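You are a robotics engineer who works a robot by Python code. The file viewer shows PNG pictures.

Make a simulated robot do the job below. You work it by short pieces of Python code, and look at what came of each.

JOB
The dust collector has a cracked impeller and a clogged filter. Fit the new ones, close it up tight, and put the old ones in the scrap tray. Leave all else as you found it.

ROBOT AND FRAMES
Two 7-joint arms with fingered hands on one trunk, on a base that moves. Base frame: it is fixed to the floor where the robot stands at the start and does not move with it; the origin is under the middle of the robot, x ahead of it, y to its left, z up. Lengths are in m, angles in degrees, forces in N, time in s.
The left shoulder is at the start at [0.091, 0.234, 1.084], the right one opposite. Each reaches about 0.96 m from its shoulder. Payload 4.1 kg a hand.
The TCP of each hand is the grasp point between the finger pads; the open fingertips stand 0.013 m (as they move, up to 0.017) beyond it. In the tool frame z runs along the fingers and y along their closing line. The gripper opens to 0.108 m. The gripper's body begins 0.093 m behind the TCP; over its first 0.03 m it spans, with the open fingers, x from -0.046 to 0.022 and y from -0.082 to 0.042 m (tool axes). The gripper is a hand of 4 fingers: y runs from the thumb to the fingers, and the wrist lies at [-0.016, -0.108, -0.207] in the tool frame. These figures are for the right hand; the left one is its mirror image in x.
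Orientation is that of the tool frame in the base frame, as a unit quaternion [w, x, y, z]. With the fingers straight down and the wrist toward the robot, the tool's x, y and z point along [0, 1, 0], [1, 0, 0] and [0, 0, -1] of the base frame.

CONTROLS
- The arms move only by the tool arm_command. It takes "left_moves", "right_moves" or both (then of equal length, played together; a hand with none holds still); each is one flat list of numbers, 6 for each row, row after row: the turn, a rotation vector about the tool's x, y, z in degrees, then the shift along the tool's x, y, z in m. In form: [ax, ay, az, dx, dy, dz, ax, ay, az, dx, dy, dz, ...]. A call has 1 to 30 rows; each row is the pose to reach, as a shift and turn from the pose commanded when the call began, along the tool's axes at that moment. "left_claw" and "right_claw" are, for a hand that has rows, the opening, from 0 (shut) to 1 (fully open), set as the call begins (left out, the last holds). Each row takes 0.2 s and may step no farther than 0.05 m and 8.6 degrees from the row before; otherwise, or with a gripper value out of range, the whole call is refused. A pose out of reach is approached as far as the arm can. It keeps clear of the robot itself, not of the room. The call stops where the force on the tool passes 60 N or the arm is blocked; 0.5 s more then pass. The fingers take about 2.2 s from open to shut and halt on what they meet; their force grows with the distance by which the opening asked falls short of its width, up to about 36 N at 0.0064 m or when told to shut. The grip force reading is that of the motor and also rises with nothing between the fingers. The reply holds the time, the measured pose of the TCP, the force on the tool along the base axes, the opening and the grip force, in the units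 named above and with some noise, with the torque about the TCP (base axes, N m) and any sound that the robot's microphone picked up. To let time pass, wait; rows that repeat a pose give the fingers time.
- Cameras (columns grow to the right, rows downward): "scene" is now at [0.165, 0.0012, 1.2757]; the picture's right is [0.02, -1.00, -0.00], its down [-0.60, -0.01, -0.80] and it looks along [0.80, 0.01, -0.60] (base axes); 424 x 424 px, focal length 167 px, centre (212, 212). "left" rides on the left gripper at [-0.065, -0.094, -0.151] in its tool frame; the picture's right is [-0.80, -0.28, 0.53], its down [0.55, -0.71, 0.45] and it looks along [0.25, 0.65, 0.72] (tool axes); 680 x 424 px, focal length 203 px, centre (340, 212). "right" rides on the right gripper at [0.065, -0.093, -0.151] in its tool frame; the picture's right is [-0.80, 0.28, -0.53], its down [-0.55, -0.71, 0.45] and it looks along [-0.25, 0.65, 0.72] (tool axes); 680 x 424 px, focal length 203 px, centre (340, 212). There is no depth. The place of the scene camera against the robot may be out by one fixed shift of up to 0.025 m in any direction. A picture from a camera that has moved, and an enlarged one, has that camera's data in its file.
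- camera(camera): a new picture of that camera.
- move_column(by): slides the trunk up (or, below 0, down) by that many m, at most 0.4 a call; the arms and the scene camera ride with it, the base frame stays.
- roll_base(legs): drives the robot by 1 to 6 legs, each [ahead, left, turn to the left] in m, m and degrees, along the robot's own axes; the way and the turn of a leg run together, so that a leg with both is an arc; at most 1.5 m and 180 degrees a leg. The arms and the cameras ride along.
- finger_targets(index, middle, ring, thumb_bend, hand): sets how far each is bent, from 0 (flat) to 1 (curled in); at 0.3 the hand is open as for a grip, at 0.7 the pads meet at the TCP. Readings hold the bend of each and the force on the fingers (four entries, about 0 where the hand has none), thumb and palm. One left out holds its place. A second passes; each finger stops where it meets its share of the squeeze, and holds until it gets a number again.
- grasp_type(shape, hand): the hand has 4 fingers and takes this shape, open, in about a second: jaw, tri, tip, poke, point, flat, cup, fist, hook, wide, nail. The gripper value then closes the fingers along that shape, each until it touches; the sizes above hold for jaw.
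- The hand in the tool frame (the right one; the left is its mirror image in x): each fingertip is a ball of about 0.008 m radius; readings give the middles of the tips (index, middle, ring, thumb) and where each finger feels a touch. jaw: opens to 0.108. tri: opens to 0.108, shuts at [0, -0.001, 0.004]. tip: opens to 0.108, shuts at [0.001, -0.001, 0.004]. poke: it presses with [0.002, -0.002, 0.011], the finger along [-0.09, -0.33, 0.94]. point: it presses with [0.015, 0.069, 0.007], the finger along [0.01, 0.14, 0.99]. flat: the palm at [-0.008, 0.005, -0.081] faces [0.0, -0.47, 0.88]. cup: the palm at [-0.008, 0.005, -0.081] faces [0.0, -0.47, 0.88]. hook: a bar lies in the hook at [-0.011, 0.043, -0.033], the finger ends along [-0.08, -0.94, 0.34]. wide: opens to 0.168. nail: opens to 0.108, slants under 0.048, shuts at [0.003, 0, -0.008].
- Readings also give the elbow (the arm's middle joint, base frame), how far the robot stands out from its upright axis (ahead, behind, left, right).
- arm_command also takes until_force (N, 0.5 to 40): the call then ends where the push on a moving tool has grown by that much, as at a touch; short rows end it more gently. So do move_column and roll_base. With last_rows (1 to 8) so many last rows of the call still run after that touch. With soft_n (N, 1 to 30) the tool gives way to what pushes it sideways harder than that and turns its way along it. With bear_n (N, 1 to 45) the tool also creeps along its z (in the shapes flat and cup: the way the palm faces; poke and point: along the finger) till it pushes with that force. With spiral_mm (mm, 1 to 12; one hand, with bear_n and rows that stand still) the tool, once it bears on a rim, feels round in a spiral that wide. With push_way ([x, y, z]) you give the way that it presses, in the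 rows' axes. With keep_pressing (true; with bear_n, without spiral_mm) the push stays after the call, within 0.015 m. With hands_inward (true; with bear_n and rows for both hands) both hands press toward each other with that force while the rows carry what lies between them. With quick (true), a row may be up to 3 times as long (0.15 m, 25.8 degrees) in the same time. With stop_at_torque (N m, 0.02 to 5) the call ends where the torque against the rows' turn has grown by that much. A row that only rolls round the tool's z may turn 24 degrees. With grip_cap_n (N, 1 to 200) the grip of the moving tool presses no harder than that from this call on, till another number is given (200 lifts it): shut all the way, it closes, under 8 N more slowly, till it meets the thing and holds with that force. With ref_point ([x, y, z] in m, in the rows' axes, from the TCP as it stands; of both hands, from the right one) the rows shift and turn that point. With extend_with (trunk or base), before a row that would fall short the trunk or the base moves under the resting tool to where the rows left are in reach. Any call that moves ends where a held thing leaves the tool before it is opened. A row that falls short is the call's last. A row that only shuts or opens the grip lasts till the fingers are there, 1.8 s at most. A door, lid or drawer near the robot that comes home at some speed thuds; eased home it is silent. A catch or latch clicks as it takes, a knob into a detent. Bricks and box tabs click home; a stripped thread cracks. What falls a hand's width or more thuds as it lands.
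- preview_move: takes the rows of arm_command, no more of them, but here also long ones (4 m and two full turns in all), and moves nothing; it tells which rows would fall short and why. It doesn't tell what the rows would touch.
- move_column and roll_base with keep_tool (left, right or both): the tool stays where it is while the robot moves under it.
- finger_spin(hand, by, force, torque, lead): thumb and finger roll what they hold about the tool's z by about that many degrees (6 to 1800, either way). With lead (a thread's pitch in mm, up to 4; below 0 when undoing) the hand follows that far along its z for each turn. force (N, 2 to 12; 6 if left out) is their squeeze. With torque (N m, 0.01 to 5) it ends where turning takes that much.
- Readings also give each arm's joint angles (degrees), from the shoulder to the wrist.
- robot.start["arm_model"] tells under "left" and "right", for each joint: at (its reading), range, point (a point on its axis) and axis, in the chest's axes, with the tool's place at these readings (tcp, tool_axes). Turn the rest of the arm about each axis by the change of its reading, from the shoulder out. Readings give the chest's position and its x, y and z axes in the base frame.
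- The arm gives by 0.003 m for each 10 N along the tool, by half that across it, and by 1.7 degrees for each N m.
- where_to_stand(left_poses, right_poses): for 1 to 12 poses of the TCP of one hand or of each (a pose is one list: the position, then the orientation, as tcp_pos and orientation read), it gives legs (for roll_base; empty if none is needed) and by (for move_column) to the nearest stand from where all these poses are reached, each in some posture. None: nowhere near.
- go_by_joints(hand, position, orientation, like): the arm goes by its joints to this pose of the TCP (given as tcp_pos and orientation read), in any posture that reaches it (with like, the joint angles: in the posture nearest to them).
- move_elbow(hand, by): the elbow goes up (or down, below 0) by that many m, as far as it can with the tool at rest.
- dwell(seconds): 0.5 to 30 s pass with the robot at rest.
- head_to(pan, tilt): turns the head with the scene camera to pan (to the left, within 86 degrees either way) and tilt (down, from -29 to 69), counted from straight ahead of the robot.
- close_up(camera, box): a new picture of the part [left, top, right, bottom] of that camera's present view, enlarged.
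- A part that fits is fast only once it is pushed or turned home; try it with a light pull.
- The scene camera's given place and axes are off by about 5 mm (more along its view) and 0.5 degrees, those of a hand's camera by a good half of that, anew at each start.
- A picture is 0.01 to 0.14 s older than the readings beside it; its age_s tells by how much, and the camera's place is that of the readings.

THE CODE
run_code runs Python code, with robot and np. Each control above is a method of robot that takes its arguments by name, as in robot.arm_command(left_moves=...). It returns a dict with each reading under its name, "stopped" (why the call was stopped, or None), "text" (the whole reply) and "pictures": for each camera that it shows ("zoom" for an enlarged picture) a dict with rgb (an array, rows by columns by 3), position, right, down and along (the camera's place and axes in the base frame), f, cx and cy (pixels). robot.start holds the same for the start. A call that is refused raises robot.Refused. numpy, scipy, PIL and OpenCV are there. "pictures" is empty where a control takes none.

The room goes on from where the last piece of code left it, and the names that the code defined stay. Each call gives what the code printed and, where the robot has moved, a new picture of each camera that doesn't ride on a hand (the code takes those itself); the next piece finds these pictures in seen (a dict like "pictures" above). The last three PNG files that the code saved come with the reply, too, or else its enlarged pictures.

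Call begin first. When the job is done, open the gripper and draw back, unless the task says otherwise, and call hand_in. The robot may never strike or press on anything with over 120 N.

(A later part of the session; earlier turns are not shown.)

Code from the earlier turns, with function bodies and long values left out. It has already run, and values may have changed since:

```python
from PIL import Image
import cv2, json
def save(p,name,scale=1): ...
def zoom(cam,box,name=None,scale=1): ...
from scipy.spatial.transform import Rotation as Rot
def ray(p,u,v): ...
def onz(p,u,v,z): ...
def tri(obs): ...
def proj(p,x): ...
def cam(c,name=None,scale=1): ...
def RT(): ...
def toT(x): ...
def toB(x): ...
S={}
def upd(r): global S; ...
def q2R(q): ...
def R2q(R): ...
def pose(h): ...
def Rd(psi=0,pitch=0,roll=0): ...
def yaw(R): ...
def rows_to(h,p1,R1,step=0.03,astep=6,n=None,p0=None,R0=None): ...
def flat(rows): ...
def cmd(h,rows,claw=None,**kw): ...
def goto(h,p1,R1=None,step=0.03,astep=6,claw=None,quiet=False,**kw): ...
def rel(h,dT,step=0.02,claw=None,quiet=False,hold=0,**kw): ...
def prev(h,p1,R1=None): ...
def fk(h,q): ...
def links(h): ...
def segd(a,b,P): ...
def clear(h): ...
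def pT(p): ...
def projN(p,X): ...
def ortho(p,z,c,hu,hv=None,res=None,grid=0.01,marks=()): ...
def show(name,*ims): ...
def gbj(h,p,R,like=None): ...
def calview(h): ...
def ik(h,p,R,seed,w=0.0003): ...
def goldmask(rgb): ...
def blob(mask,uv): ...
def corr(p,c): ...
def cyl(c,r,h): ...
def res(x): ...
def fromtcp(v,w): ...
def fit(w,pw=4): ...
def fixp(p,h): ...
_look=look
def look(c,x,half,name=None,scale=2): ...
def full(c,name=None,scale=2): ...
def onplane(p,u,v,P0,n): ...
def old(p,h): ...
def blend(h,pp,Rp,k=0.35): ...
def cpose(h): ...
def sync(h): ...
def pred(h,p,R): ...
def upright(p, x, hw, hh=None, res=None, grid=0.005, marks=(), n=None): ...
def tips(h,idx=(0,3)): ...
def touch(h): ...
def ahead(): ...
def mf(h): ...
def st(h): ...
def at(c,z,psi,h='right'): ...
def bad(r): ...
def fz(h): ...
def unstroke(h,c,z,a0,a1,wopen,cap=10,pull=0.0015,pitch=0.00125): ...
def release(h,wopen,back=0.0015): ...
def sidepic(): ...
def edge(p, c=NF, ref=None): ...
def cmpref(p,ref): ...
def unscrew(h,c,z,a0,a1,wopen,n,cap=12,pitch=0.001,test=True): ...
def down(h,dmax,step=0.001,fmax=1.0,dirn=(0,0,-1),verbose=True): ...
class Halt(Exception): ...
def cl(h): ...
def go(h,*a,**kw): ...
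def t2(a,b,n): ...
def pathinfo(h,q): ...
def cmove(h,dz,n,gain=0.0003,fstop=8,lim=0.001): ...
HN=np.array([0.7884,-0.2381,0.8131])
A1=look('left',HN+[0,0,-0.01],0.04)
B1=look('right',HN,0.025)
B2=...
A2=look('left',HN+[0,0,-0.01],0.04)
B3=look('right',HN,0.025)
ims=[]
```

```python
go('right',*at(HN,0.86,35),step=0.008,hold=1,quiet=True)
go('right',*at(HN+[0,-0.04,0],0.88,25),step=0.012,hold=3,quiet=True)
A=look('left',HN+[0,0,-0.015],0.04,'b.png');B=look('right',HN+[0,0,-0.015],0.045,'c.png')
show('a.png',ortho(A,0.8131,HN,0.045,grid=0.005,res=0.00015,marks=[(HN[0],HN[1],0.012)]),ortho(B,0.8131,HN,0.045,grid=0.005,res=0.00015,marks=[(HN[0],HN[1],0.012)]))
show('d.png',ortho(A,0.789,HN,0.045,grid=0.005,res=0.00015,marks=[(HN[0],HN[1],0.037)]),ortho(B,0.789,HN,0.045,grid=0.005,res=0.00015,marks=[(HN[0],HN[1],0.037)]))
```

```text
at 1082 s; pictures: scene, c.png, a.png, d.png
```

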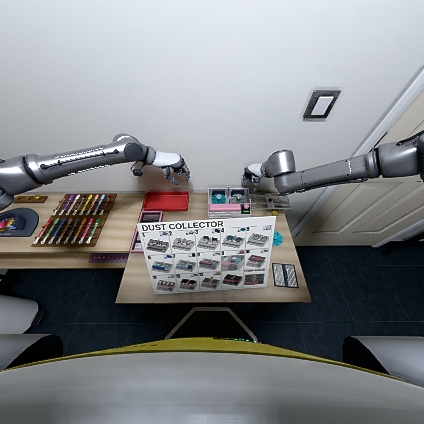

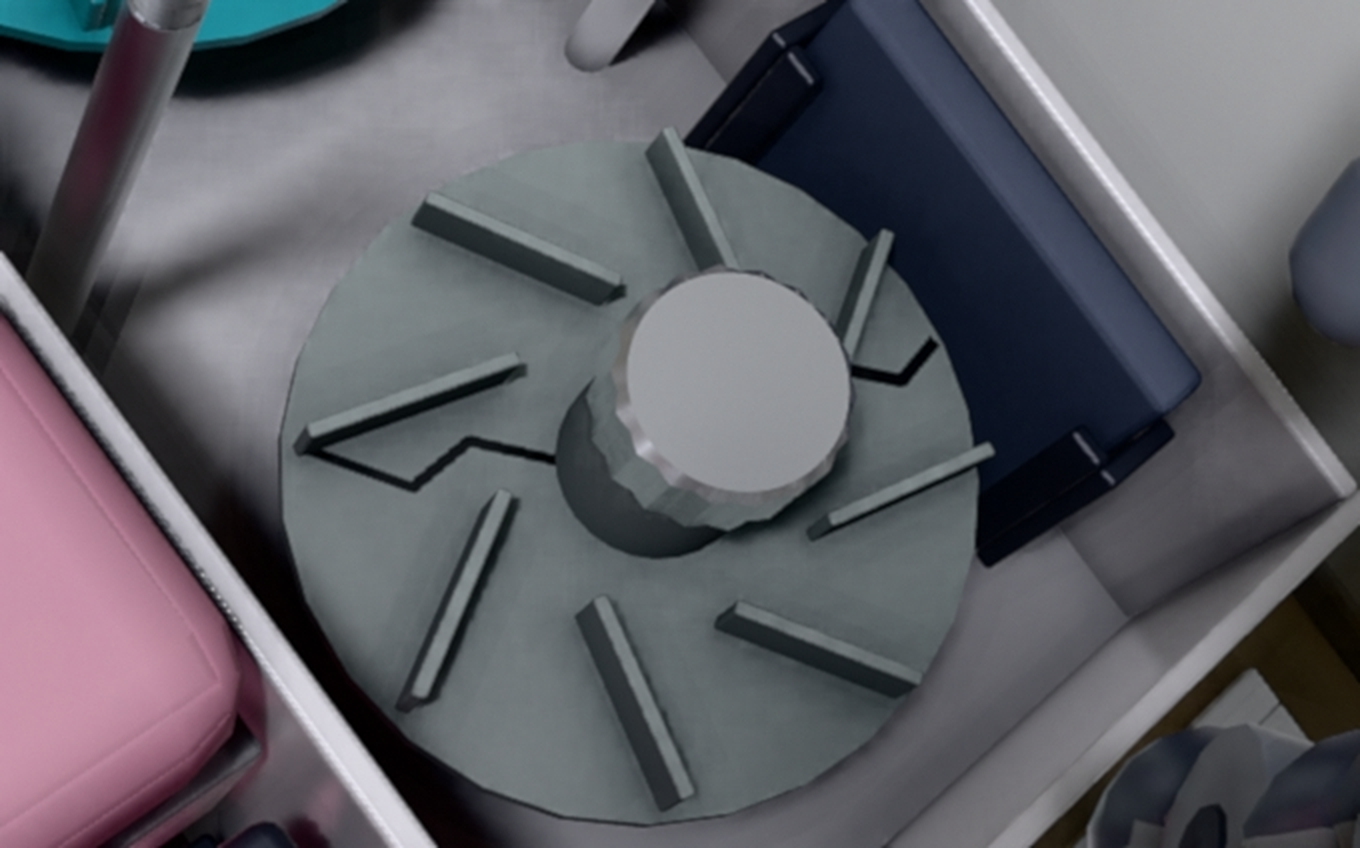

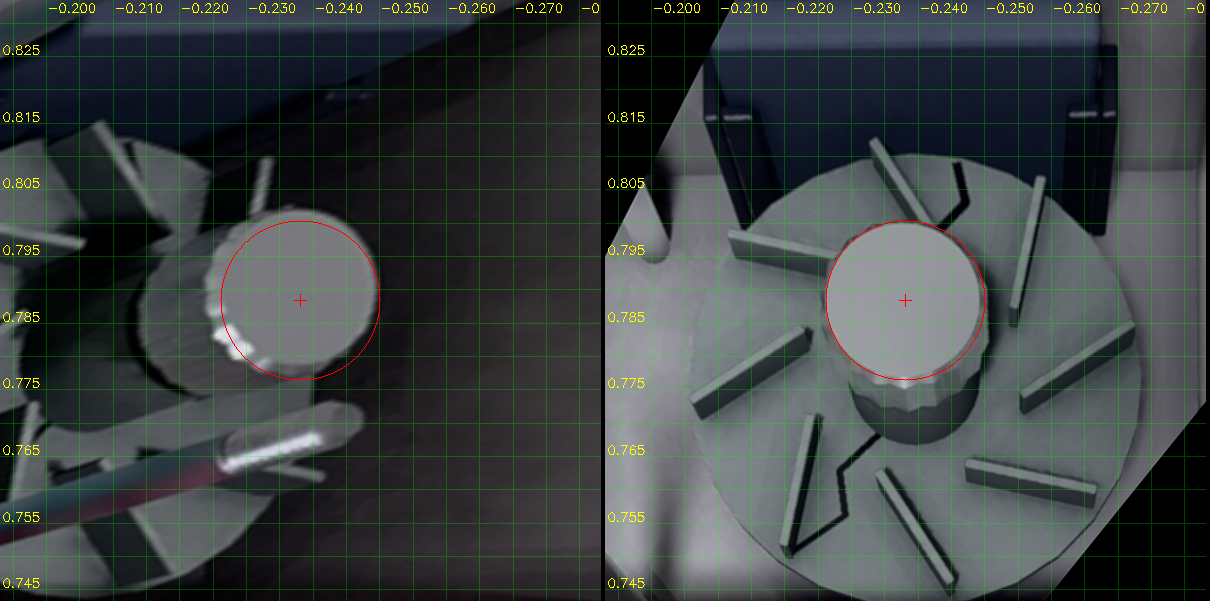

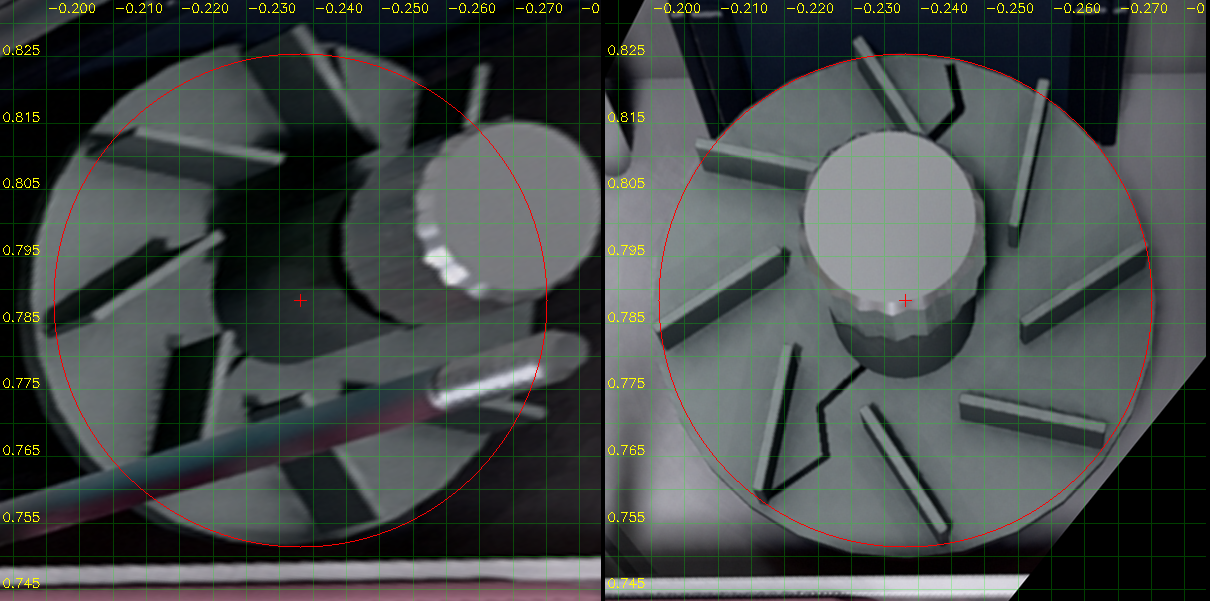

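```python
OFF=np.array([0.0,-0.0005,0])
HN=np.array([0.7885,-0.2380,0.8131])
go('right',*at(HN,0.85,-5),step=0.012,quiet=True,claw=0.036/0.108)
go('right',*at(HN,0.825,-8),step=0.008,hold=2,quiet=True)
go('right',*at(HN,0.8115,-8),step=0.003,hold=3); clear('right')
go('right',claw=0,hold=3,grip_cap_n=10,k=0); print(S['right_fingertips'])
A1=look('left',HN+[0,0,-0.01],0.04);B1=look('right',HN,0.025)
show('a.png',B1['rgb'],A1['rgb'])
```

```text
right t=1086.2 p=[ 0.7885 -0.2356  0.8123] yaw=-7.9 z=[0.004 0.001] F=[ 0.1  0.2 -0.5] Fm=[-0.1 -0.   0. ] Tq=[ 0.02 -0.03  0.02] w=0.0355 ff=[0.0, 0.1, 0.0, 0.1, 0.0, 0.0] ahead=0.844
   >> stops so far: 1
right q [65.8, 39.9, -101.4, 92.0, 25.4, -57.4, 107.4] elb [ 0.52 -0.49  1.18] wr [ 0.68 -0.24  1.02] board d: upper 0.25 fore 0.11 hand 0.15
right t=1088.3 p=[ 0.7885 -0.2355  0.812 ] yaw=-7.9 z=[0.004 0.001] F=[-0.8 -0.2  0. ] Fm=[0.1 0.  0. ] Tq=[ 0.02 -0.01  0.  ] w=0.0215 ff=[8.8, 0.1, 0.0, 0.1, 8.4, 0.1] ahead=0.838
    touch [[0.0002, 0.0114, 0.0041], None, None, [-0.0019, -0.012, 0.0035]]
   >> stops so far: 1
[[-0.0005, 0.0167, 0.0036], [-0.0085, -0.0043, -0.062], [-0.0262, -0.0058, -0.07], [0.0001, -0.0185, 0.0027]]
at 1088 s; pictures: scene, a.png
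```

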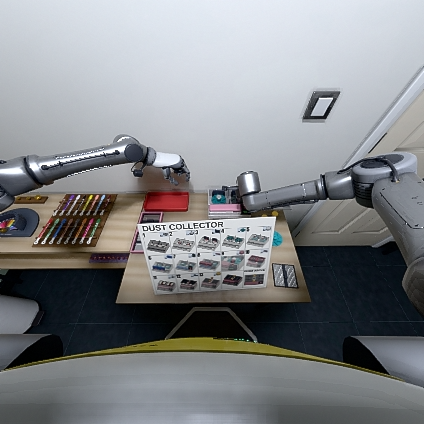

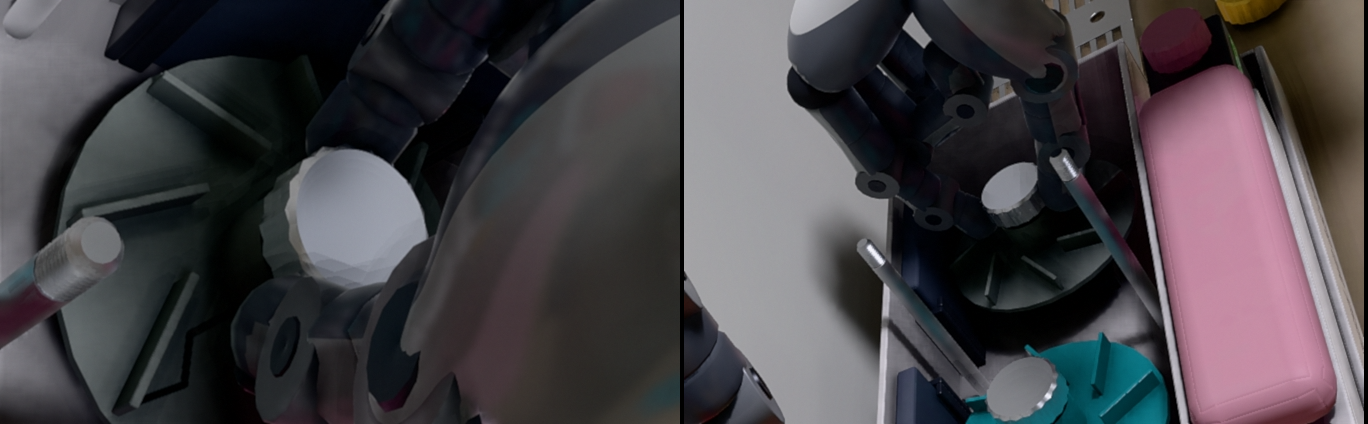

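```python
from scipy.ndimage import map_coordinates,gaussian_filter
def fitcircle(p,z,c0,r,sign=1,search=0.004,dr=0.00035,rs=(0,),chan=None):
    g=p['rgb'].astype(np.float32); g=g.mean(-1) if chan is None else g@np.array(chan,np.float32)
    g=gaussian_filter(g,0.7); a=np.linspace(0,2*np.pi,72,endpoint=False); e=np.c_[np.cos(a),np.sin(a),0*a]
    best=(-1e9,); c0=np.array(c0[:2],float)
    for s,n in ((search,17),(search/7,9)):
        o=np.linspace(-s,s,n); C=np.array([[c0[0]+i,c0[1]+j,z] for i in o for j in o])
        for d in rs:
            v=[]
            for rr in (r+d-dr,r+d+dr):
                x,y=projN(p,C[:,None,:]+e*rr); v.append(map_coordinates(g,[y-0.5,x-0.5],order=1,mode='nearest'))
            df=(v[0]-v[1]); df=np.abs(df) if sign==0 else df*sign
            sc=(np.sign(df)*np.sqrt(np.abs(df))).mean(1); i=sc.argmax()
            if sc[i]>best[0]: best=(sc[i],C[i],r+d)
        c0=best[1][:2]
    return best[1],best[2],best[0]
def intool(h,x):
    P,R=pose(h); return R.T@(np.asarray(x)-P)
c,r_,sc=fitcircle(B1,HN[2],HN,0.0113,rs=(-0.0004,0,0.0004)); print(c,r_,sc,intool('right',c))
c2,r2,sc=fitcircle(B,HN[2],HN,0.0113,rs=(-0.0004,0,0.0004)); print(c2,r2,sc)
show('a.png',ortho(B1,HN[2],HN,0.025,grid=0.005,marks=[(c[0],c[1],r_)]))
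```

```text
[ 0.789  -0.2388  0.8131] 0.011699999999999999 5.320868 [-0.0032  0.0009 -0.0011]
[ 0.7884 -0.2376  0.8131] 0.011699999999999999 6.4340005
at 1088 s; pictures: a.png
```

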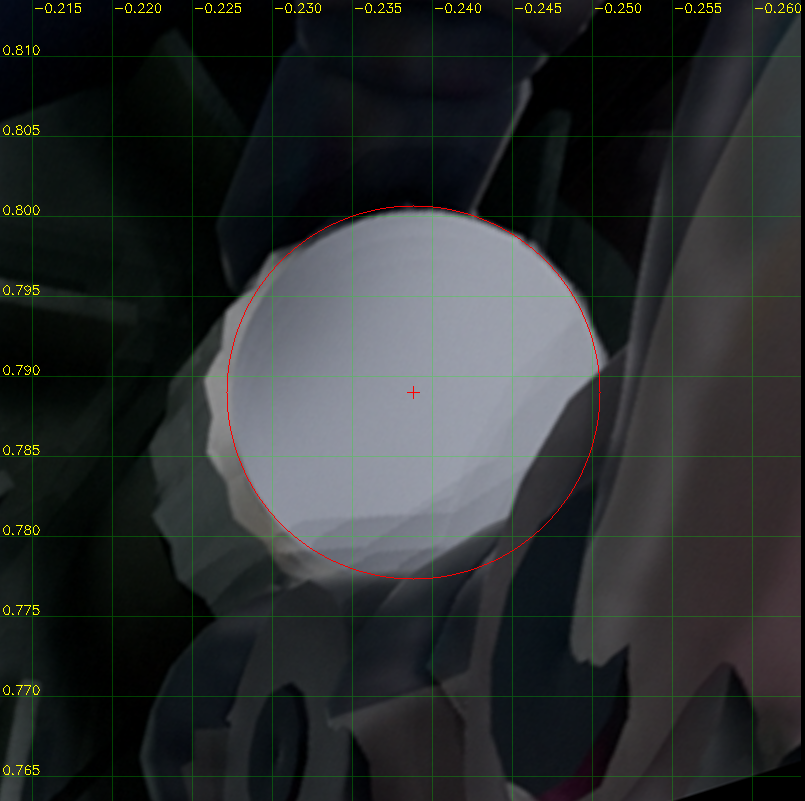

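```python
XC1,_=fit(1,1.5); CORR1={'right':XC1[0:6],'left':XC1[6:12]}
def lookT(h,x,half,name=None):
    p=_look(h,x,half,name,2); return corr(fromtcp({'h':h,'pose':pose(h),'pic':p},1),CORR1[h])
def centre(h,c,ztop,r,tol=0.0008,iters=3,off=None,verbose=False,**kw):
    off=OFF if off is None else off
    for i in range(iters+1):
        P,R=pose(h); B=lookT(h,np.r_[P[:2],ztop],0.025)
        cc,rr,sc=fitcircle(B,ztop,P+R@off,r,**kw); e=intool(h,cc)
        err=(cc-P-R@off)[:2]
        if verbose: print('centre',cc,'err',err*1000,'sc %.1f'%sc)
        if np.linalg.norm(err)<tol or i==iters: break
        go(h,d=np.r_[err*0.9,0],hold=3,k=0,quiet=True)
    return err,cc,B
go('right',claw=0.034/0.108,hold=3,k=0,quiet=True)
err,cc,B1=centre('right',HN,HN[2],0.0116,verbose=True); print(cpose('right')[0],pose('right')[0])
go('right',claw=0,hold=3,grip_cap_n=10,k=0)
err,cc,B1=centre('right',HN,HN[2],0.0116,verbose=True,iters=0)
show('a.png',B1['rgb'])
```

```text
1 rms 0.6072144827953447 [-1.7575 -0.1021  1.8214] [0.0815 0.0974 0.1144] [ 0.9177  0.3787 -1.4176] [-0.4424 -0.0499 -0.3036] [ 0.752  -0.1894  0.8234 -0.1887  0.8577  0.0143  0.0104]
centre [ 0.7889 -0.2388  0.8131] err [ 1.     -3.3571] sc 5.2
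centre [ 0.7887 -0.2392  0.8131] err [-0.5    -0.3571] sc 4.2
[ 0.7897 -0.2402  0.8118] [ 0.7897 -0.2389  0.8117]
right t=1093.1 p=[ 0.7896 -0.2391  0.8117] yaw=-8.1 z=[0.004 0.001] F=[-0.5  0.4  0.3] Fm=[-0.4 -0.2  0.1] Tq=[ 0.02  0.   -0.11] w=0.0194 ff=[8.3, 0.0, 0.0, 0.0, 8.7, 0.0] ahead=0.838
    touch [[0.0023, 0.0115, 0.0041], None, None, [-0.0009, -0.013, 0.0027]]
   >> stops so far: 1
centre [ 0.7896 -0.239   0.8131] err [0.5 0. ] sc 5.5
at 1093 s; pictures: scene, a.png
```

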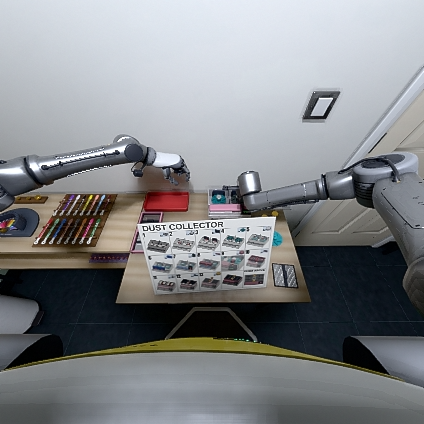

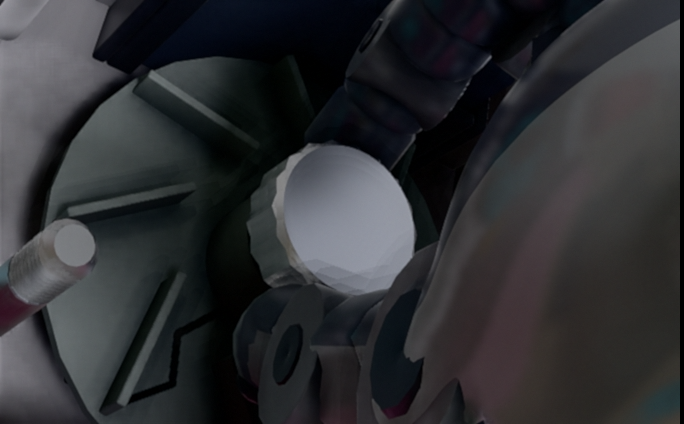

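```python
def turn(h,psi,dz=0,off=None,**kw):
    off=OFF if off is None else off
    p,R=cpose(h); c=p+R@off; R1=Rot.from_euler('z',psi-yaw(R),degrees=True).as_matrix()@R
    kw.setdefault('quiet',True); kw.setdefault('k',0)
    return go(h,c-R1@off+[0,0,dz],R1,**kw)
ims=[]
for ps in (2,15,33):
    turn('right',ps,astep=4,hold=3)
    err,cc,B1=centre('right',HN,HN[2],0.0116,iters=0); ims.append(B1['rgb'][:,100:560])
    print(ps,pose('right')[0],err*1000,mf('right').round(1),toT(S['right_torque']).round(2),S['right_finger forces'],touch('right'))
    if min(S['right_finger forces'][0],S['right_finger forces'][4])<5 or np.linalg.norm(err)>0.002: break
show('a.png',*ims); A2=look('left',HN+[0,0,-0.01],0.04); show('b.png',A1['rgb'],A2['rgb'])
```

```text
2 [ 0.7896 -0.2399  0.8127] [0.8571 1.1429] [-0.3 -1.3  0. ] [ 0.02 -0.04 -0.01] [4.1, 0.1, 0.0, 0.0, 3.5, 0.0] [[0.0028, 0.012, 0.0038], None, None, [0.0028, -0.0124, 0.002]]
at 1095 s; pictures: scene, a.png, b.png
```

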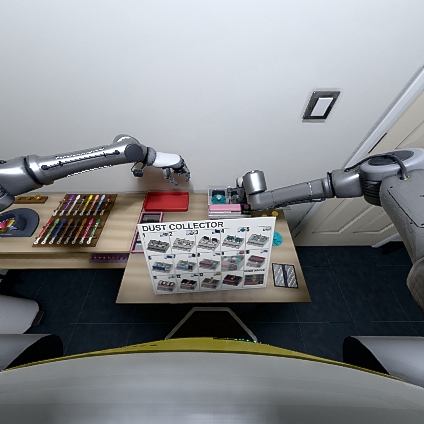

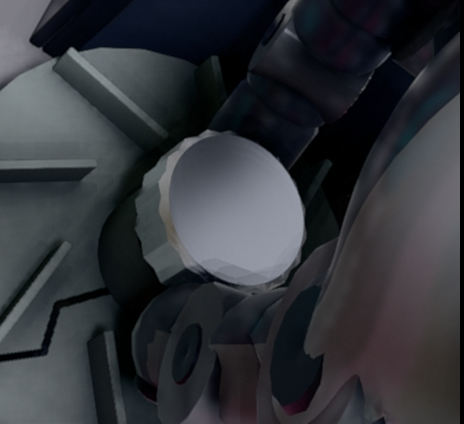

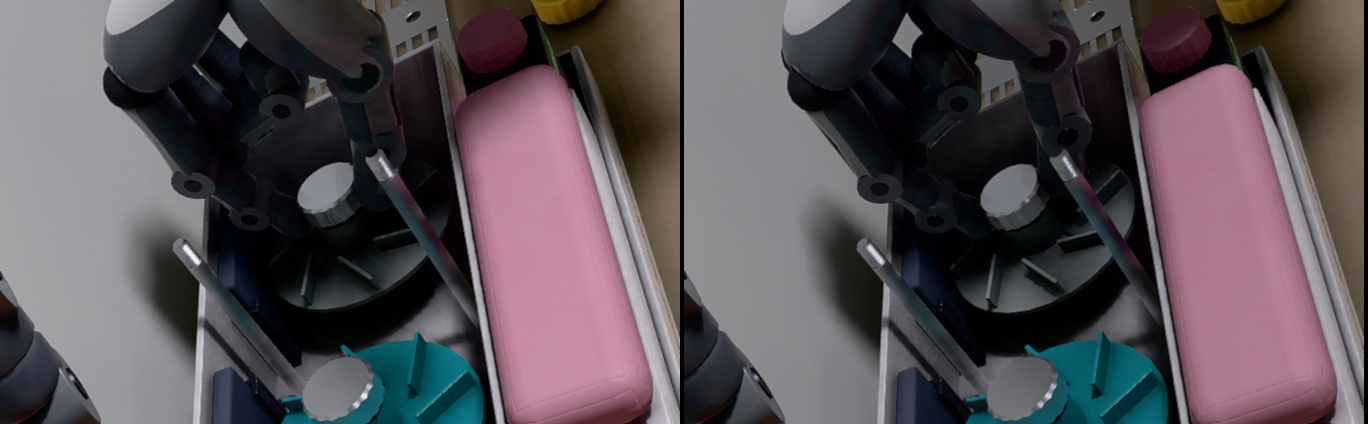

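```python
go('right',claw=0.035/0.108,hold=3,k=0,quiet=True)
go('right',d=[0,0,0.03],step=0.008,quiet=True)
go('right',*at([0.77,-0.245],0.90,0),step=0.015,quiet=True)
upd(robot.grasp_type(shape='tri',hand='right'))
go('right',claw=0.034/0.108,hold=8,k=0); print(S['right_fingertips'])
OFF=np.array([-0.0005,0.001,0])
go('right',*at(HN,0.84,-5),step=0.012,quiet=True)
go('right',*at(HN,0.826,-5),step=0.006,hold=3); 
A=look('left',HN+[0,0,0.01],0.05,'b.png');B=look('right',HN,0.04,'c.png')
```

```text
right t=1103.7 p=[ 0.7693 -0.2449  0.9012] yaw=-0.0 z=[0. 0.] F=[-0.5  0.6  0. ] Fm=[0.  0.2 0. ] Tq=[0.01 0.02 0.01] w=0.0357 ff=[0.1, 0.1, 0.0, 0.0, 0.0, 0.1] ahead=0.837
   >> stops so far: 1
[[0.0083, 0.0243, 0.0039], [-0.0098, 0.0254, 0.0036], [-0.0269, -0.0076, -0.0604], [-0.0021, -0.025, 0.0036]]
right t=1106.6 p=[ 0.7871 -0.2376  0.8251] yaw=-4.9 z=[ 0.001 -0.002] F=[ 0.5 -0.2 -0.2] Fm=[-0.2  0.3 -0.2] Tq=[-0.   -0.01  0.01] w=0.0361 ff=[0.0, 0.0, 0.1, 0.1, 0.0, 0.1] ahead=0.853
   >> stops so far: 1
at 1107 s; pictures: scene, b.png, c.png
```

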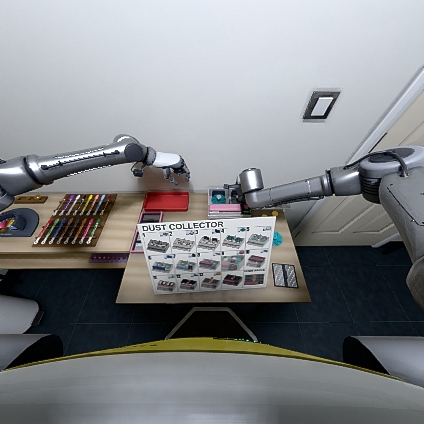

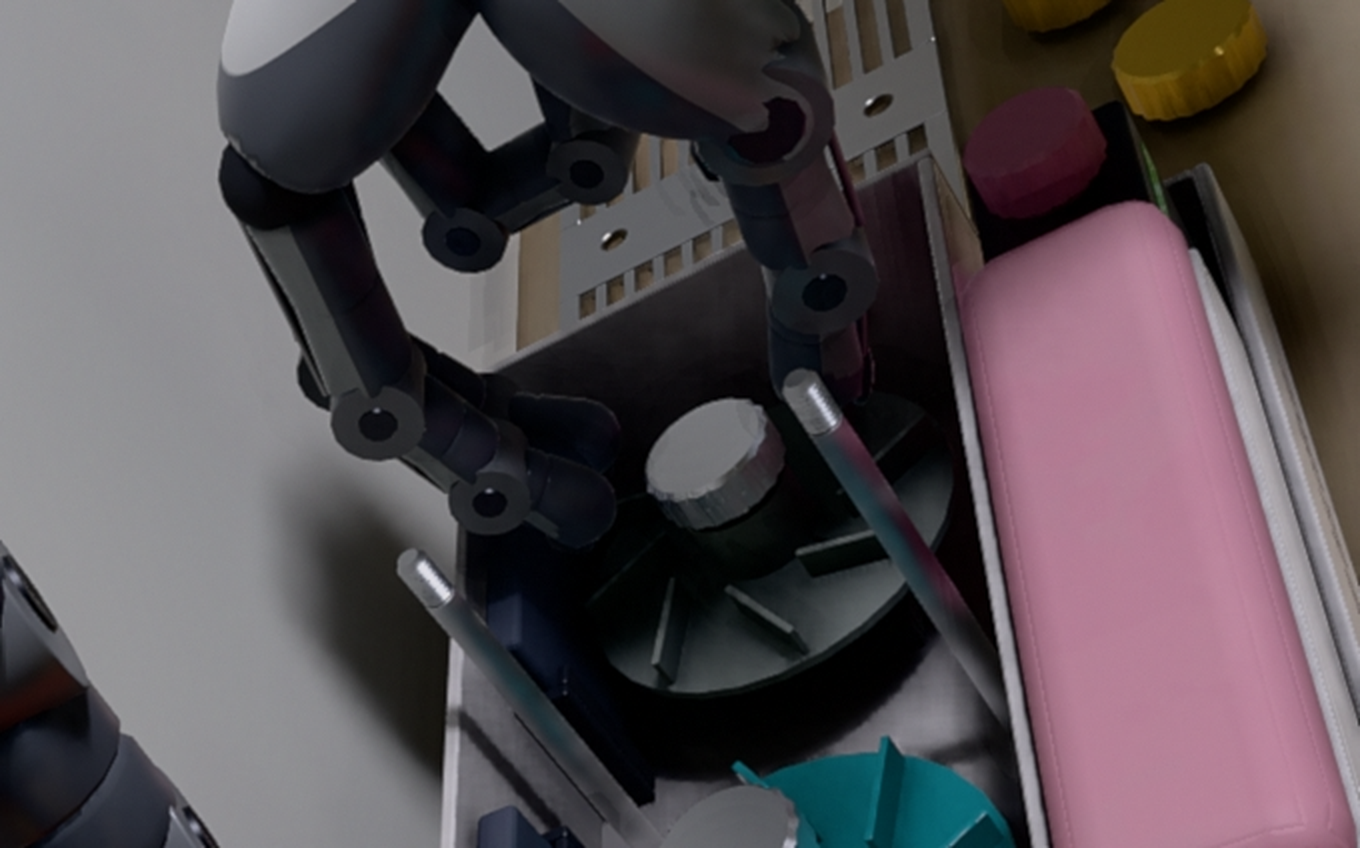

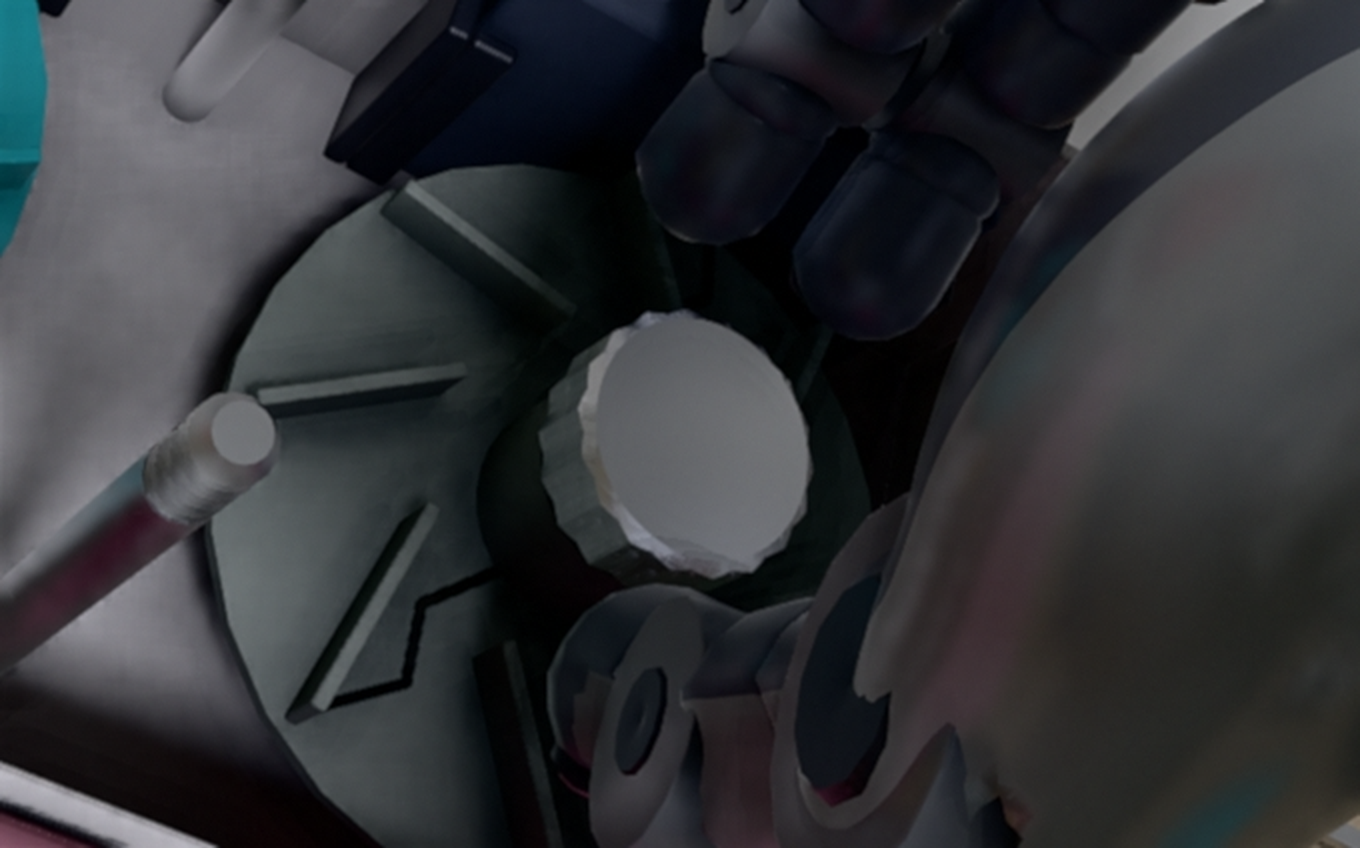

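```python
go('right',claw=0.030/0.108,hold=3,k=0,quiet=True)
err,cc,B1=centre('right',HN,HN[2],0.0116,verbose=True)
go('right',d=[0,0,0.8125-cpose('right')[0][2]],step=0.003,hold=3)
err,cc,B1=centre('right',HN,HN[2],0.0116,verbose=True)
go('right',claw=0,hold=3,grip_cap_n=10,k=0); print(S['right_fingertips'])
err,cc,B1=centre('right',HN,HN[2],0.0116,iters=0,verbose=True); ims=[B1['rgb'][:,150:500]]
for ps in (5,18,33):
    turn('right',ps,astep=4,hold=3)
    err,cc,B1=centre('right',HN,HN[2],0.0116,iters=0); ims.append(B1['rgb'][:,150:500])
    print(ps,pose('right')[0],err*1000,mf('right').round(1),toT(S['right_torque']).round(2),S['right_finger forces'],touch('right'))
    if S['right_finger forces'][4]<2.5 or np.linalg.norm(err)>0.0025: break
show('a.png',*ims); A2=look('left',HN+[0,0,-0.01],0.04); show('b.png',A1['rgb'],A2['rgb']); clear('right')
```

```text
centre [ 0.7882 -0.2377  0.8131] err [-0.   0.5] sc 3.8
right t=1109.7 p=[ 0.7869 -0.2373  0.8128] yaw=-4.9 z=[ 0.004 -0.002] F=[-1.9 -0.3  1.6] Fm=[-1.4  0.4  1.6] Tq=[-0.06 -0.08 -0.03] w=0.0291 ff=[0.0, 2.7, 0.0, 0.1, 0.0, 0.0] ahead=0.850
    touch [None, [-0.008, 0.045, -0.0025], None, None]
   >> stops so far: 1
centre [ 0.7893 -0.2399  0.8131] err [ 1.5 -2. ] sc 5.6
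centre [ 0.7895 -0.2399  0.8131] err [ 1.3571 -1.3571] sc 5.6
centre [ 0.7886 -0.2387  0.8131] err [ 0. -0.] sc 5.3
right t=1113.5 p=[ 0.7897 -0.2404  0.811 ] yaw=-4.9 z=[ 0.001 -0.002] F=[0.2 0.5 0.2] Fm=[-1.2  0.3  1. ] Tq=[-0.02  0.    0.01] w=0.0154 ff=[4.2, 3.4, 0.1, 0.0, 7.2, 0.0] ahead=0.847
    touch [[0.0066, 0.0088, 0.0044], [-0.0054, 0.008, 0.0038], None, [0.0009, -0.0138, 0.0035]]
   >> stops so far: 1
[[0.0093, 0.0139, 0.0051], [-0.01, 0.0128, 0.0042], [-0.0276, -0.0066, -0.0678], [-0.0008, -0.0196, 0.0027]]
centre [ 0.7895 -0.2396  0.8131] err [-1.2143  1.3571] sc 5.2
5 [ 0.7895 -0.2406  0.8115] [-2.   1.5] [ 0.1 -0.3 -0.3] [-0.03 -0.02 -0.03] [5.7, 2.5, 0.1, 0.1, 6.0, 0.1] [[0.0082, 0.0095, 0.005], [-0.0069, 0.0069, 0.0034], None, [0.001, -0.0131, 0.0033]]
right q [67.0, 42.5, -104.2, 91.5, 23.3, -46.0, 99.3] elb [ 0.52 -0.51  1.2 ] wr [ 0.68 -0.27  1.02] board d: upper 0.27 fore 0.12 hand 0.15
at 1115 s; pictures: scene, a.png, b.png
```

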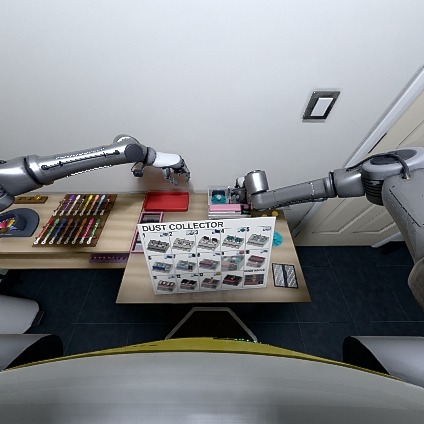

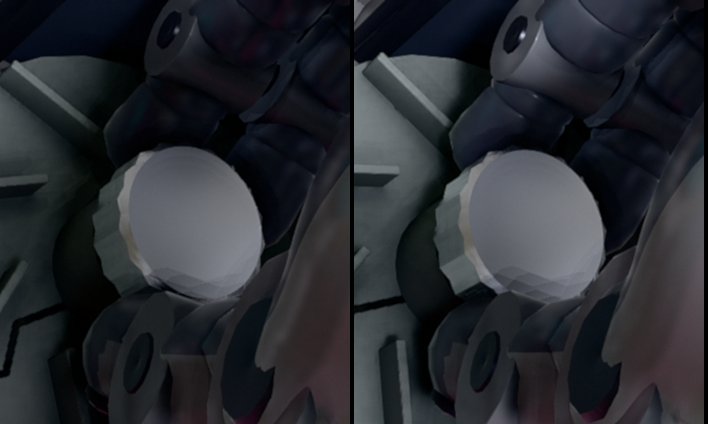

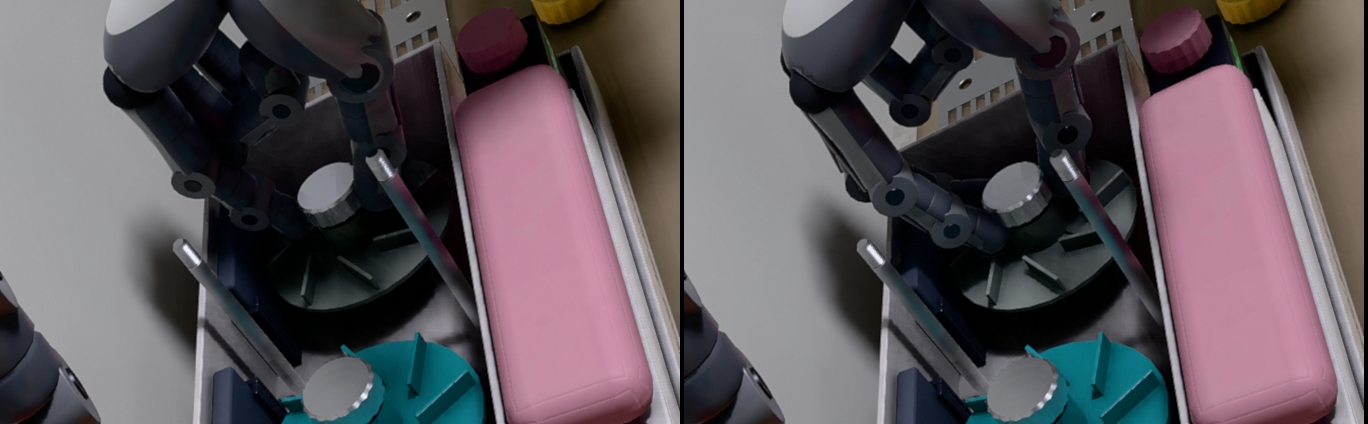

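```python
OFF=np.array([0.0005,0.0,0])
def setz(h,z,**kw):
    p,R=cpose(h); zc=0.5*(p[2]+pose(h)[0][2])
    return z-zc
def hstrokes(n,z,ztop,a0,a1,wopen=0.027,cap=9,r=0.0116,pitch=0.001,h='right',tqstop=None):
    done=0; sg=np.sign(a1-a0)
    for i in range(n):
        go(h,claw=wopen/0.108,hold=2,k=0,quiet=True)
        rr=turn(h,a0,dz=setz(h,z),astep=8,hold=2); fo=mf(h); ffo=S[h+'_finger forces']
        if bad(rr): return 'bad',z,ztop,done
        e0,cc,B=centre(h,None,ztop,r,tol=0.0011,iters=2)
        if np.linalg.norm(e0)>0.002: print('not centred',e0); return 'off',z,ztop,done
        go(h,claw=0,hold=2,grip_cap_n=cap,k=0,quiet=True); ff0=S[h+'_finger forces']
        dz=sg*pitch*abs(a1-a0)/360
        rr=turn(h,a1,dz=dz,astep=6,hold=3); z+=dz; ztop+=dz; done+=abs(a1-a0)
        e1,cc,B=centre(h,None,ztop,r,iters=0); ff=S[h+'_finger forces']
        print('z %.4f'%pose(h)[0][2],'open',max(ffo),'e0',(e0*1000).round(1),'e1',(e1*1000).round(1),'c',cc[:2],'F',mf(h).round(1),'tq %.2f'%toT(S[h+'_torque'])[2],'ff',ff0[:2],ff0[4],'->',ff[:2],ff[4],'w',S[h+'_grip_width'])
        if bad(rr) or np.linalg.norm(e1)>0.0035 or ff[4]<1.5: return 'slip',z,ztop,done
    return 'more',z,ztop,done
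turnsH=45
o,zH,ztH,dn=hstrokes(4,0.8132,0.8132,-8,35); turnsH+=dn; print(o,zH,ztH,turnsH); clear('right')
A2=look('left',HN+[0,0,-0.01],0.04);B=look('right',HN,0.03); show('b.png',B['rgb'],A2['rgb'])
```

```text
z 0.8132 open 5.2 e0 [-0.6 -0.9] e1 [-1.4  3.1] c [ 0.788  -0.2382] F [1.2 0.3 0.6] tq -0.07 ff [3.3, 2.6] 5.4 -> [6.7, 1.1] 6.6 w 0.0164
z 0.8119 open 2.2 e0 [-0.4  0.1] e1 [-0.4  1.1] c [ 0.789  -0.2393] F [-0.1  0.6 -0.1] tq -0.04 ff [4.4, 2.5] 6.9 -> [6.2, 6.0] 9.0 w 0.0157
z 0.8145 open 0.5 e0 [-0.4  0.2] e1 [2.3 0.9] c [ 0.7911 -0.2403] F [-0.2  0.7  0.2] tq -0.03 ff [3.9, 4.5] 7.5 -> [4.5, 4.7] 8.1 w 0.0167
z 0.8130 open 1.7 e0 [0.6 0.4] e1 [0.9 0.6] c [ 0.7912 -0.2393] F [ 0.2  0.7 -0.1] tq 0.01 ff [3.8, 2.4] 7.1 -> [5.5, 3.6] 8.3 w 0.0157
more 0.8136777777777778 0.8136777777777778 217
right q [70.9, 44.9, -111.3, 86.4, 24.9, -18.1, 76.6] elb [ 0.52 -0.51  1.22] wr [ 0.71 -0.31  1.02] board d: upper 0.29 fore 0.16 hand 0.18
at 1146 s; pictures: scene, b.png
```

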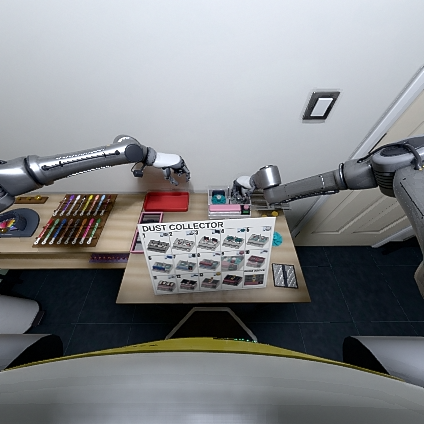

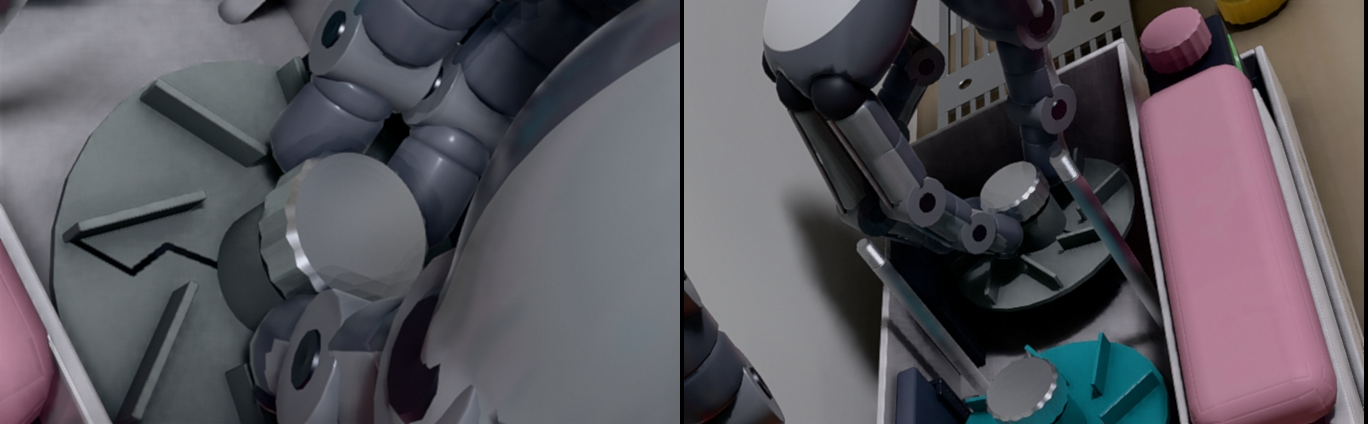

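```python
o,zH,ztH,dn=hstrokes(12,zH+0.001,ztH,-8,35); turnsH+=dn; print(o,zH,ztH,turnsH); clear('right')
A2=look('left',HN+[0,0,-0.01],0.025);B=look('right',HN,0.03); show('b.png',B['rgb'],A2['rgb'])
```

```text
z 0.8138 open 0.1 e0 [ 0.1 -0.2] e1 [1.3 0.4] c [ 0.7895 -0.2378] F [ 1.2 -0.2  0.4] tq -0.06 ff [3.0, 3.2] 5.8 -> [4.2, 5.2] 7.4 w 0.0166
z 0.8145 open 0.1 e0 [-0.1  0.7] e1 [-0.9  0. ] c [ 0.7895 -0.2392] F [1.2 1.7 1.5] tq -0.04 ff [4.1, 2.6] 5.7 -> [7.0, 3.3] 7.6 w 0.0159
z 0.8153 open 0.1 e0 [-0.1  0.1] e1 [-0.5  0.8] c [ 0.7885 -0.2396] F [0.9 0.4 0.3] tq -0.01 ff [3.4, 1.7] 5.3 -> [6.0, 3.8] 7.4 w 0.0172
z 0.8149 open 0.1 e0 [-0.5 -0.5] e1 [1.  0.1] c [ 0.7903 -0.2378] F [-0.1  0.1 -0.3] tq -0.01 ff [4.0, 3.9] 8.4 -> [4.7, 4.2] 8.2 w 0.016
z 0.8138 open 0.1 e0 [0.4 0.4] e1 [0.5 1.5] c [ 0.7889 -0.2383] F [ 0.8 -0.8  1. ] tq -0.01 ff [2.7, 1.8] 4.9 -> [4.7, 3.8] 7.3 w 0.018
z 0.8157 open 0.1 e0 [ 0.7 -0.4] e1 [0.9 0.6] c [ 0.7909 -0.2379] F [ 0.2 -0.1  0.1] tq -0.04 ff [4.9, 1.5] 5.6 -> [5.8, 2.5] 8.1 w 0.0176
z 0.8151 open 0.1 e0 [-0.6 -0.4] e1 [ 0.4 -0.4] c [ 0.7904 -0.2393] F [-0.1  1.1  0.1] tq -0.03 ff [4.8, 2.9] 6.7 -> [6.4, 3.6] 8.5 w 0.0156
z 0.8150 open 0.1 e0 [ 0.6 -0.8] e1 [0.4 0.5] c [ 0.7887 -0.239 ] F [-0.7 -0.3  0.2] tq 0.01 ff [4.3, 3.4] 7.5 -> [4.2, 3.9] 7.7 w 0.017
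z 0.8160 open 0.1 e0 [-0.5 -0.7] e1 [0. 0.] c [ 0.7889 -0.2388] F [ 0.1 -0.1  0.1] tq -0.02 ff [3.1, 3.1] 5.9 -> [3.1, 3.7] 5.0 w 0.0157
z 0.8154 open 0.1 e0 [ 0.9 -0.4] e1 [-1.   1.4] c [ 0.7872 -0.2395] F [0.1 0.8 0.4] tq -0.03 ff [4.1, 2.8] 7.4 -> [6.9, 4.8] 9.5 w 0.013
z 0.8159 open 0.1 e0 [0.1 0.5] e1 [0.5 0.9] c [ 0.7898 -0.2389] F [ 0.1  0.8 -0. ] tq -0.01 ff [3.6, 2.5] 5.4 -> [3.7, 2.3] 5.7 w 0.0159
z 0.8164 open 0.1 e0 [-0.9  0.6] e1 [0.1 0.2] c [ 0.7893 -0.2393] F [-0.7  0.2  0.2] tq 0.01 ff [2.4, 2.8] 5.7 -> [2.9, 3.6] 5.9 w 0.0166
more 0.8161111111111112 0.8151111111111112 733
right q [67.6, 45.8, -104.7, 88.0, 31.2, -21.7, 66.9] elb [ 0.51 -0.52  1.21] wr [ 0.71 -0.32  1.03] board d: upper 0.29 fore 0.16 hand 0.18
at 1244 s; pictures: scene, b.png
```

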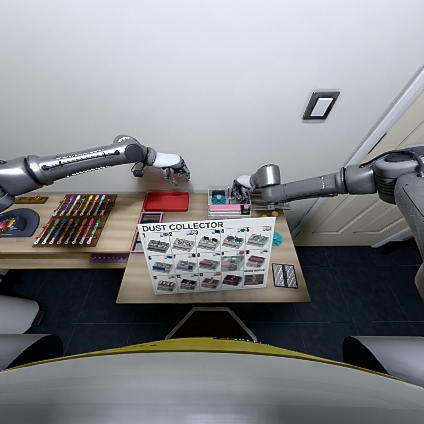

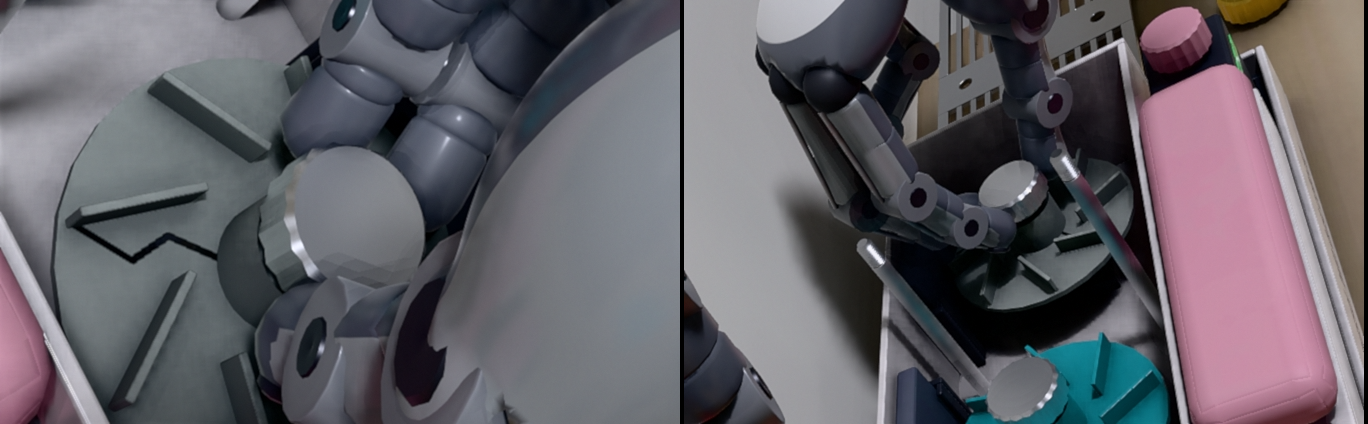

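```python
o,zH,ztH,dn=hstrokes(11,zH-0.0004,ztH-0.0003,-8,35,pitch=0.0008); turnsH+=dn; print(o,zH,ztH,turnsH); clear('right')
def lifttest(dz=0.0025):
    upd(robot.dwell(seconds=1.0)); f0=mf('right')
    a=_look('left',HN+[0,0,-0.01],0.025); box=None
    go('right',d=[0,0,dz],hold=3,k=0,quiet=True); upd(robot.dwell(seconds=1.5)); f1=mf('right')
    b=_look('left',HN+[0,0,-0.01],0.025)
    def shift(x0,y0,x1,y1):
        ga=cv2.cvtColor(a['rgb'],cv2.COLOR_RGB2GRAY).astype(np.float32);gb=cv2.cvtColor(b['rgb'],cv2.COLOR_RGB2GRAY).astype(np.float32)
        ga=cv2.resize(ga[y0:y1,x0:x1],None,fx=3,fy=3,interpolation=cv2.INTER_CUBIC);gb=cv2.resize(gb[y0-12:y1+12,x0-12:x1+12],None,fx=3,fy=3,interpolation=cv2.INTER_CUBIC)
        m=cv2.matchTemplate(gb,ga,cv2.TM_CCOEFF_NORMED); j,i=np.unravel_index(m.argmax(),m.shape); return np.array([i/3-12,j/3-12])
    s0=shift(280,345,480,405); s1=shift(300,262,400,312); s2=shift(315,160,362,215)
    print('F',f0.round(2),f1.round(2),'disc',(s1-s0).round(1),'nut',(s2-s0).round(1))
    show('b.png',a['rgb'],b['rgb']); return s1-s0,s2-s0
sd,sn=lifttest()
```

```text
z 0.8155 open 0.1 e0 [0.5 0.2] e1 [1.4 1.6] c [ 0.7905 -0.2391] F [-0.3 -0.3 -0.2] tq 0.00 ff [5.4, 4.5] 8.9 -> [5.8, 4.2] 8.4 w 0.0158
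z 0.8161 open 0.1 e0 [-0.1  0.9] e1 [0.7 1.1] c [ 0.7898 -0.2396] F [0.2 0.2 0.1] tq -0.04 ff [3.3, 2.9] 5.9 -> [4.1, 2.7] 5.7 w 0.0166
z 0.8150 open 0.1 e0 [-0.1  1. ] e1 [-1.  1.] c [ 0.7899 -0.2401] F [0.9 1.1 0. ] tq 0.02 ff [4.7, 1.8] 6.3 -> [5.0, 2.3] 5.7 w 0.0142
z 0.8157 open 0.1 e0 [-0.6 -0.4] e1 [-0.4  0.5] c [ 0.7884 -0.24  ] F [-0.1  0.   0.2] tq -0.05 ff [4.4, 1.9] 6.5 -> [5.7, 3.0] 8.3 w 0.0152
z 0.8154 open 0.1 e0 [-0.5 -0.1] e1 [0. 1.] c [ 0.7895 -0.238 ] F [-0.1 -1.   1.2] tq -0.03 ff [5.0, 1.8] 7.3 -> [6.3, 2.6] 9.4 w 0.0153
z 0.8158 open 0.1 e0 [ 0.1 -0.4] e1 [-0.9  0.6] c [ 0.7887 -0.2384] F [0.7 1.1 0.2] tq 0.02 ff [3.2, 1.8] 5.1 -> [4.3, 2.9] 5.8 w 0.0145
z 0.8158 open 0.1 e0 [-0.6  0.7] e1 [-0.9 -0. ] c [ 0.7894 -0.2417] F [ 0.8  1.1 -0. ] tq -0.02 ff [3.9, 2.6] 6.0 -> [4.9, 2.5] 5.2 w 0.0165
z 0.8164 open 0.0 e0 [-0.5 -0. ] e1 [ 0.5 -0.5] c [ 0.7902 -0.2409] F [ 0.3  0.9 -0. ] tq -0.03 ff [3.1, 1.5] 4.6 -> [4.0, 2.4] 4.9 w 0.0175
z 0.8156 open 0.1 e0 [-0.   0.9] e1 [-0.6  0.9] c [ 0.7892 -0.2405] F [-1.   0.6 -0.6] tq -0.06 ff [4.3, 2.9] 6.7 -> [5.2, 3.7] 7.9 w 0.0158
z 0.8167 open 0.1 e0 [ 0.4 -1. ] e1 [ 2.  -0.1] c [ 0.7917 -0.238 ] F [-0.7 -0.8  0.1] tq -0.03 ff [3.1, 2.9] 6.3 -> [3.8, 4.2] 8.1 w 0.017
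z 0.8156 open 0.1 e0 [ 0.8 -0.6] e1 [ 1. -0.] c [ 0.7895 -0.2393] F [-0.8 -0.3  0.4] tq 0.00 ff [2.5, 3.1] 5.4 -> [3.2, 4.0] 7.4 w 0.017
more 0.816762222222222 0.8158622222222219 1206
right q [64.5, 46.2, -99.2, 89.1, 34.2, -24.8, 60.4] elb [ 0.5  -0.53  1.19] wr [ 0.71 -0.32  1.03] board d: upper 0.28 fore 0.15 hand 0.18
F [-0.4  -0.01  0.4 ] [-0.17 -0.02 -0.87] disc [-1.7 -2.7] nut [-2.  -2.7]
at 1335 s; pictures: scene, b.png
```

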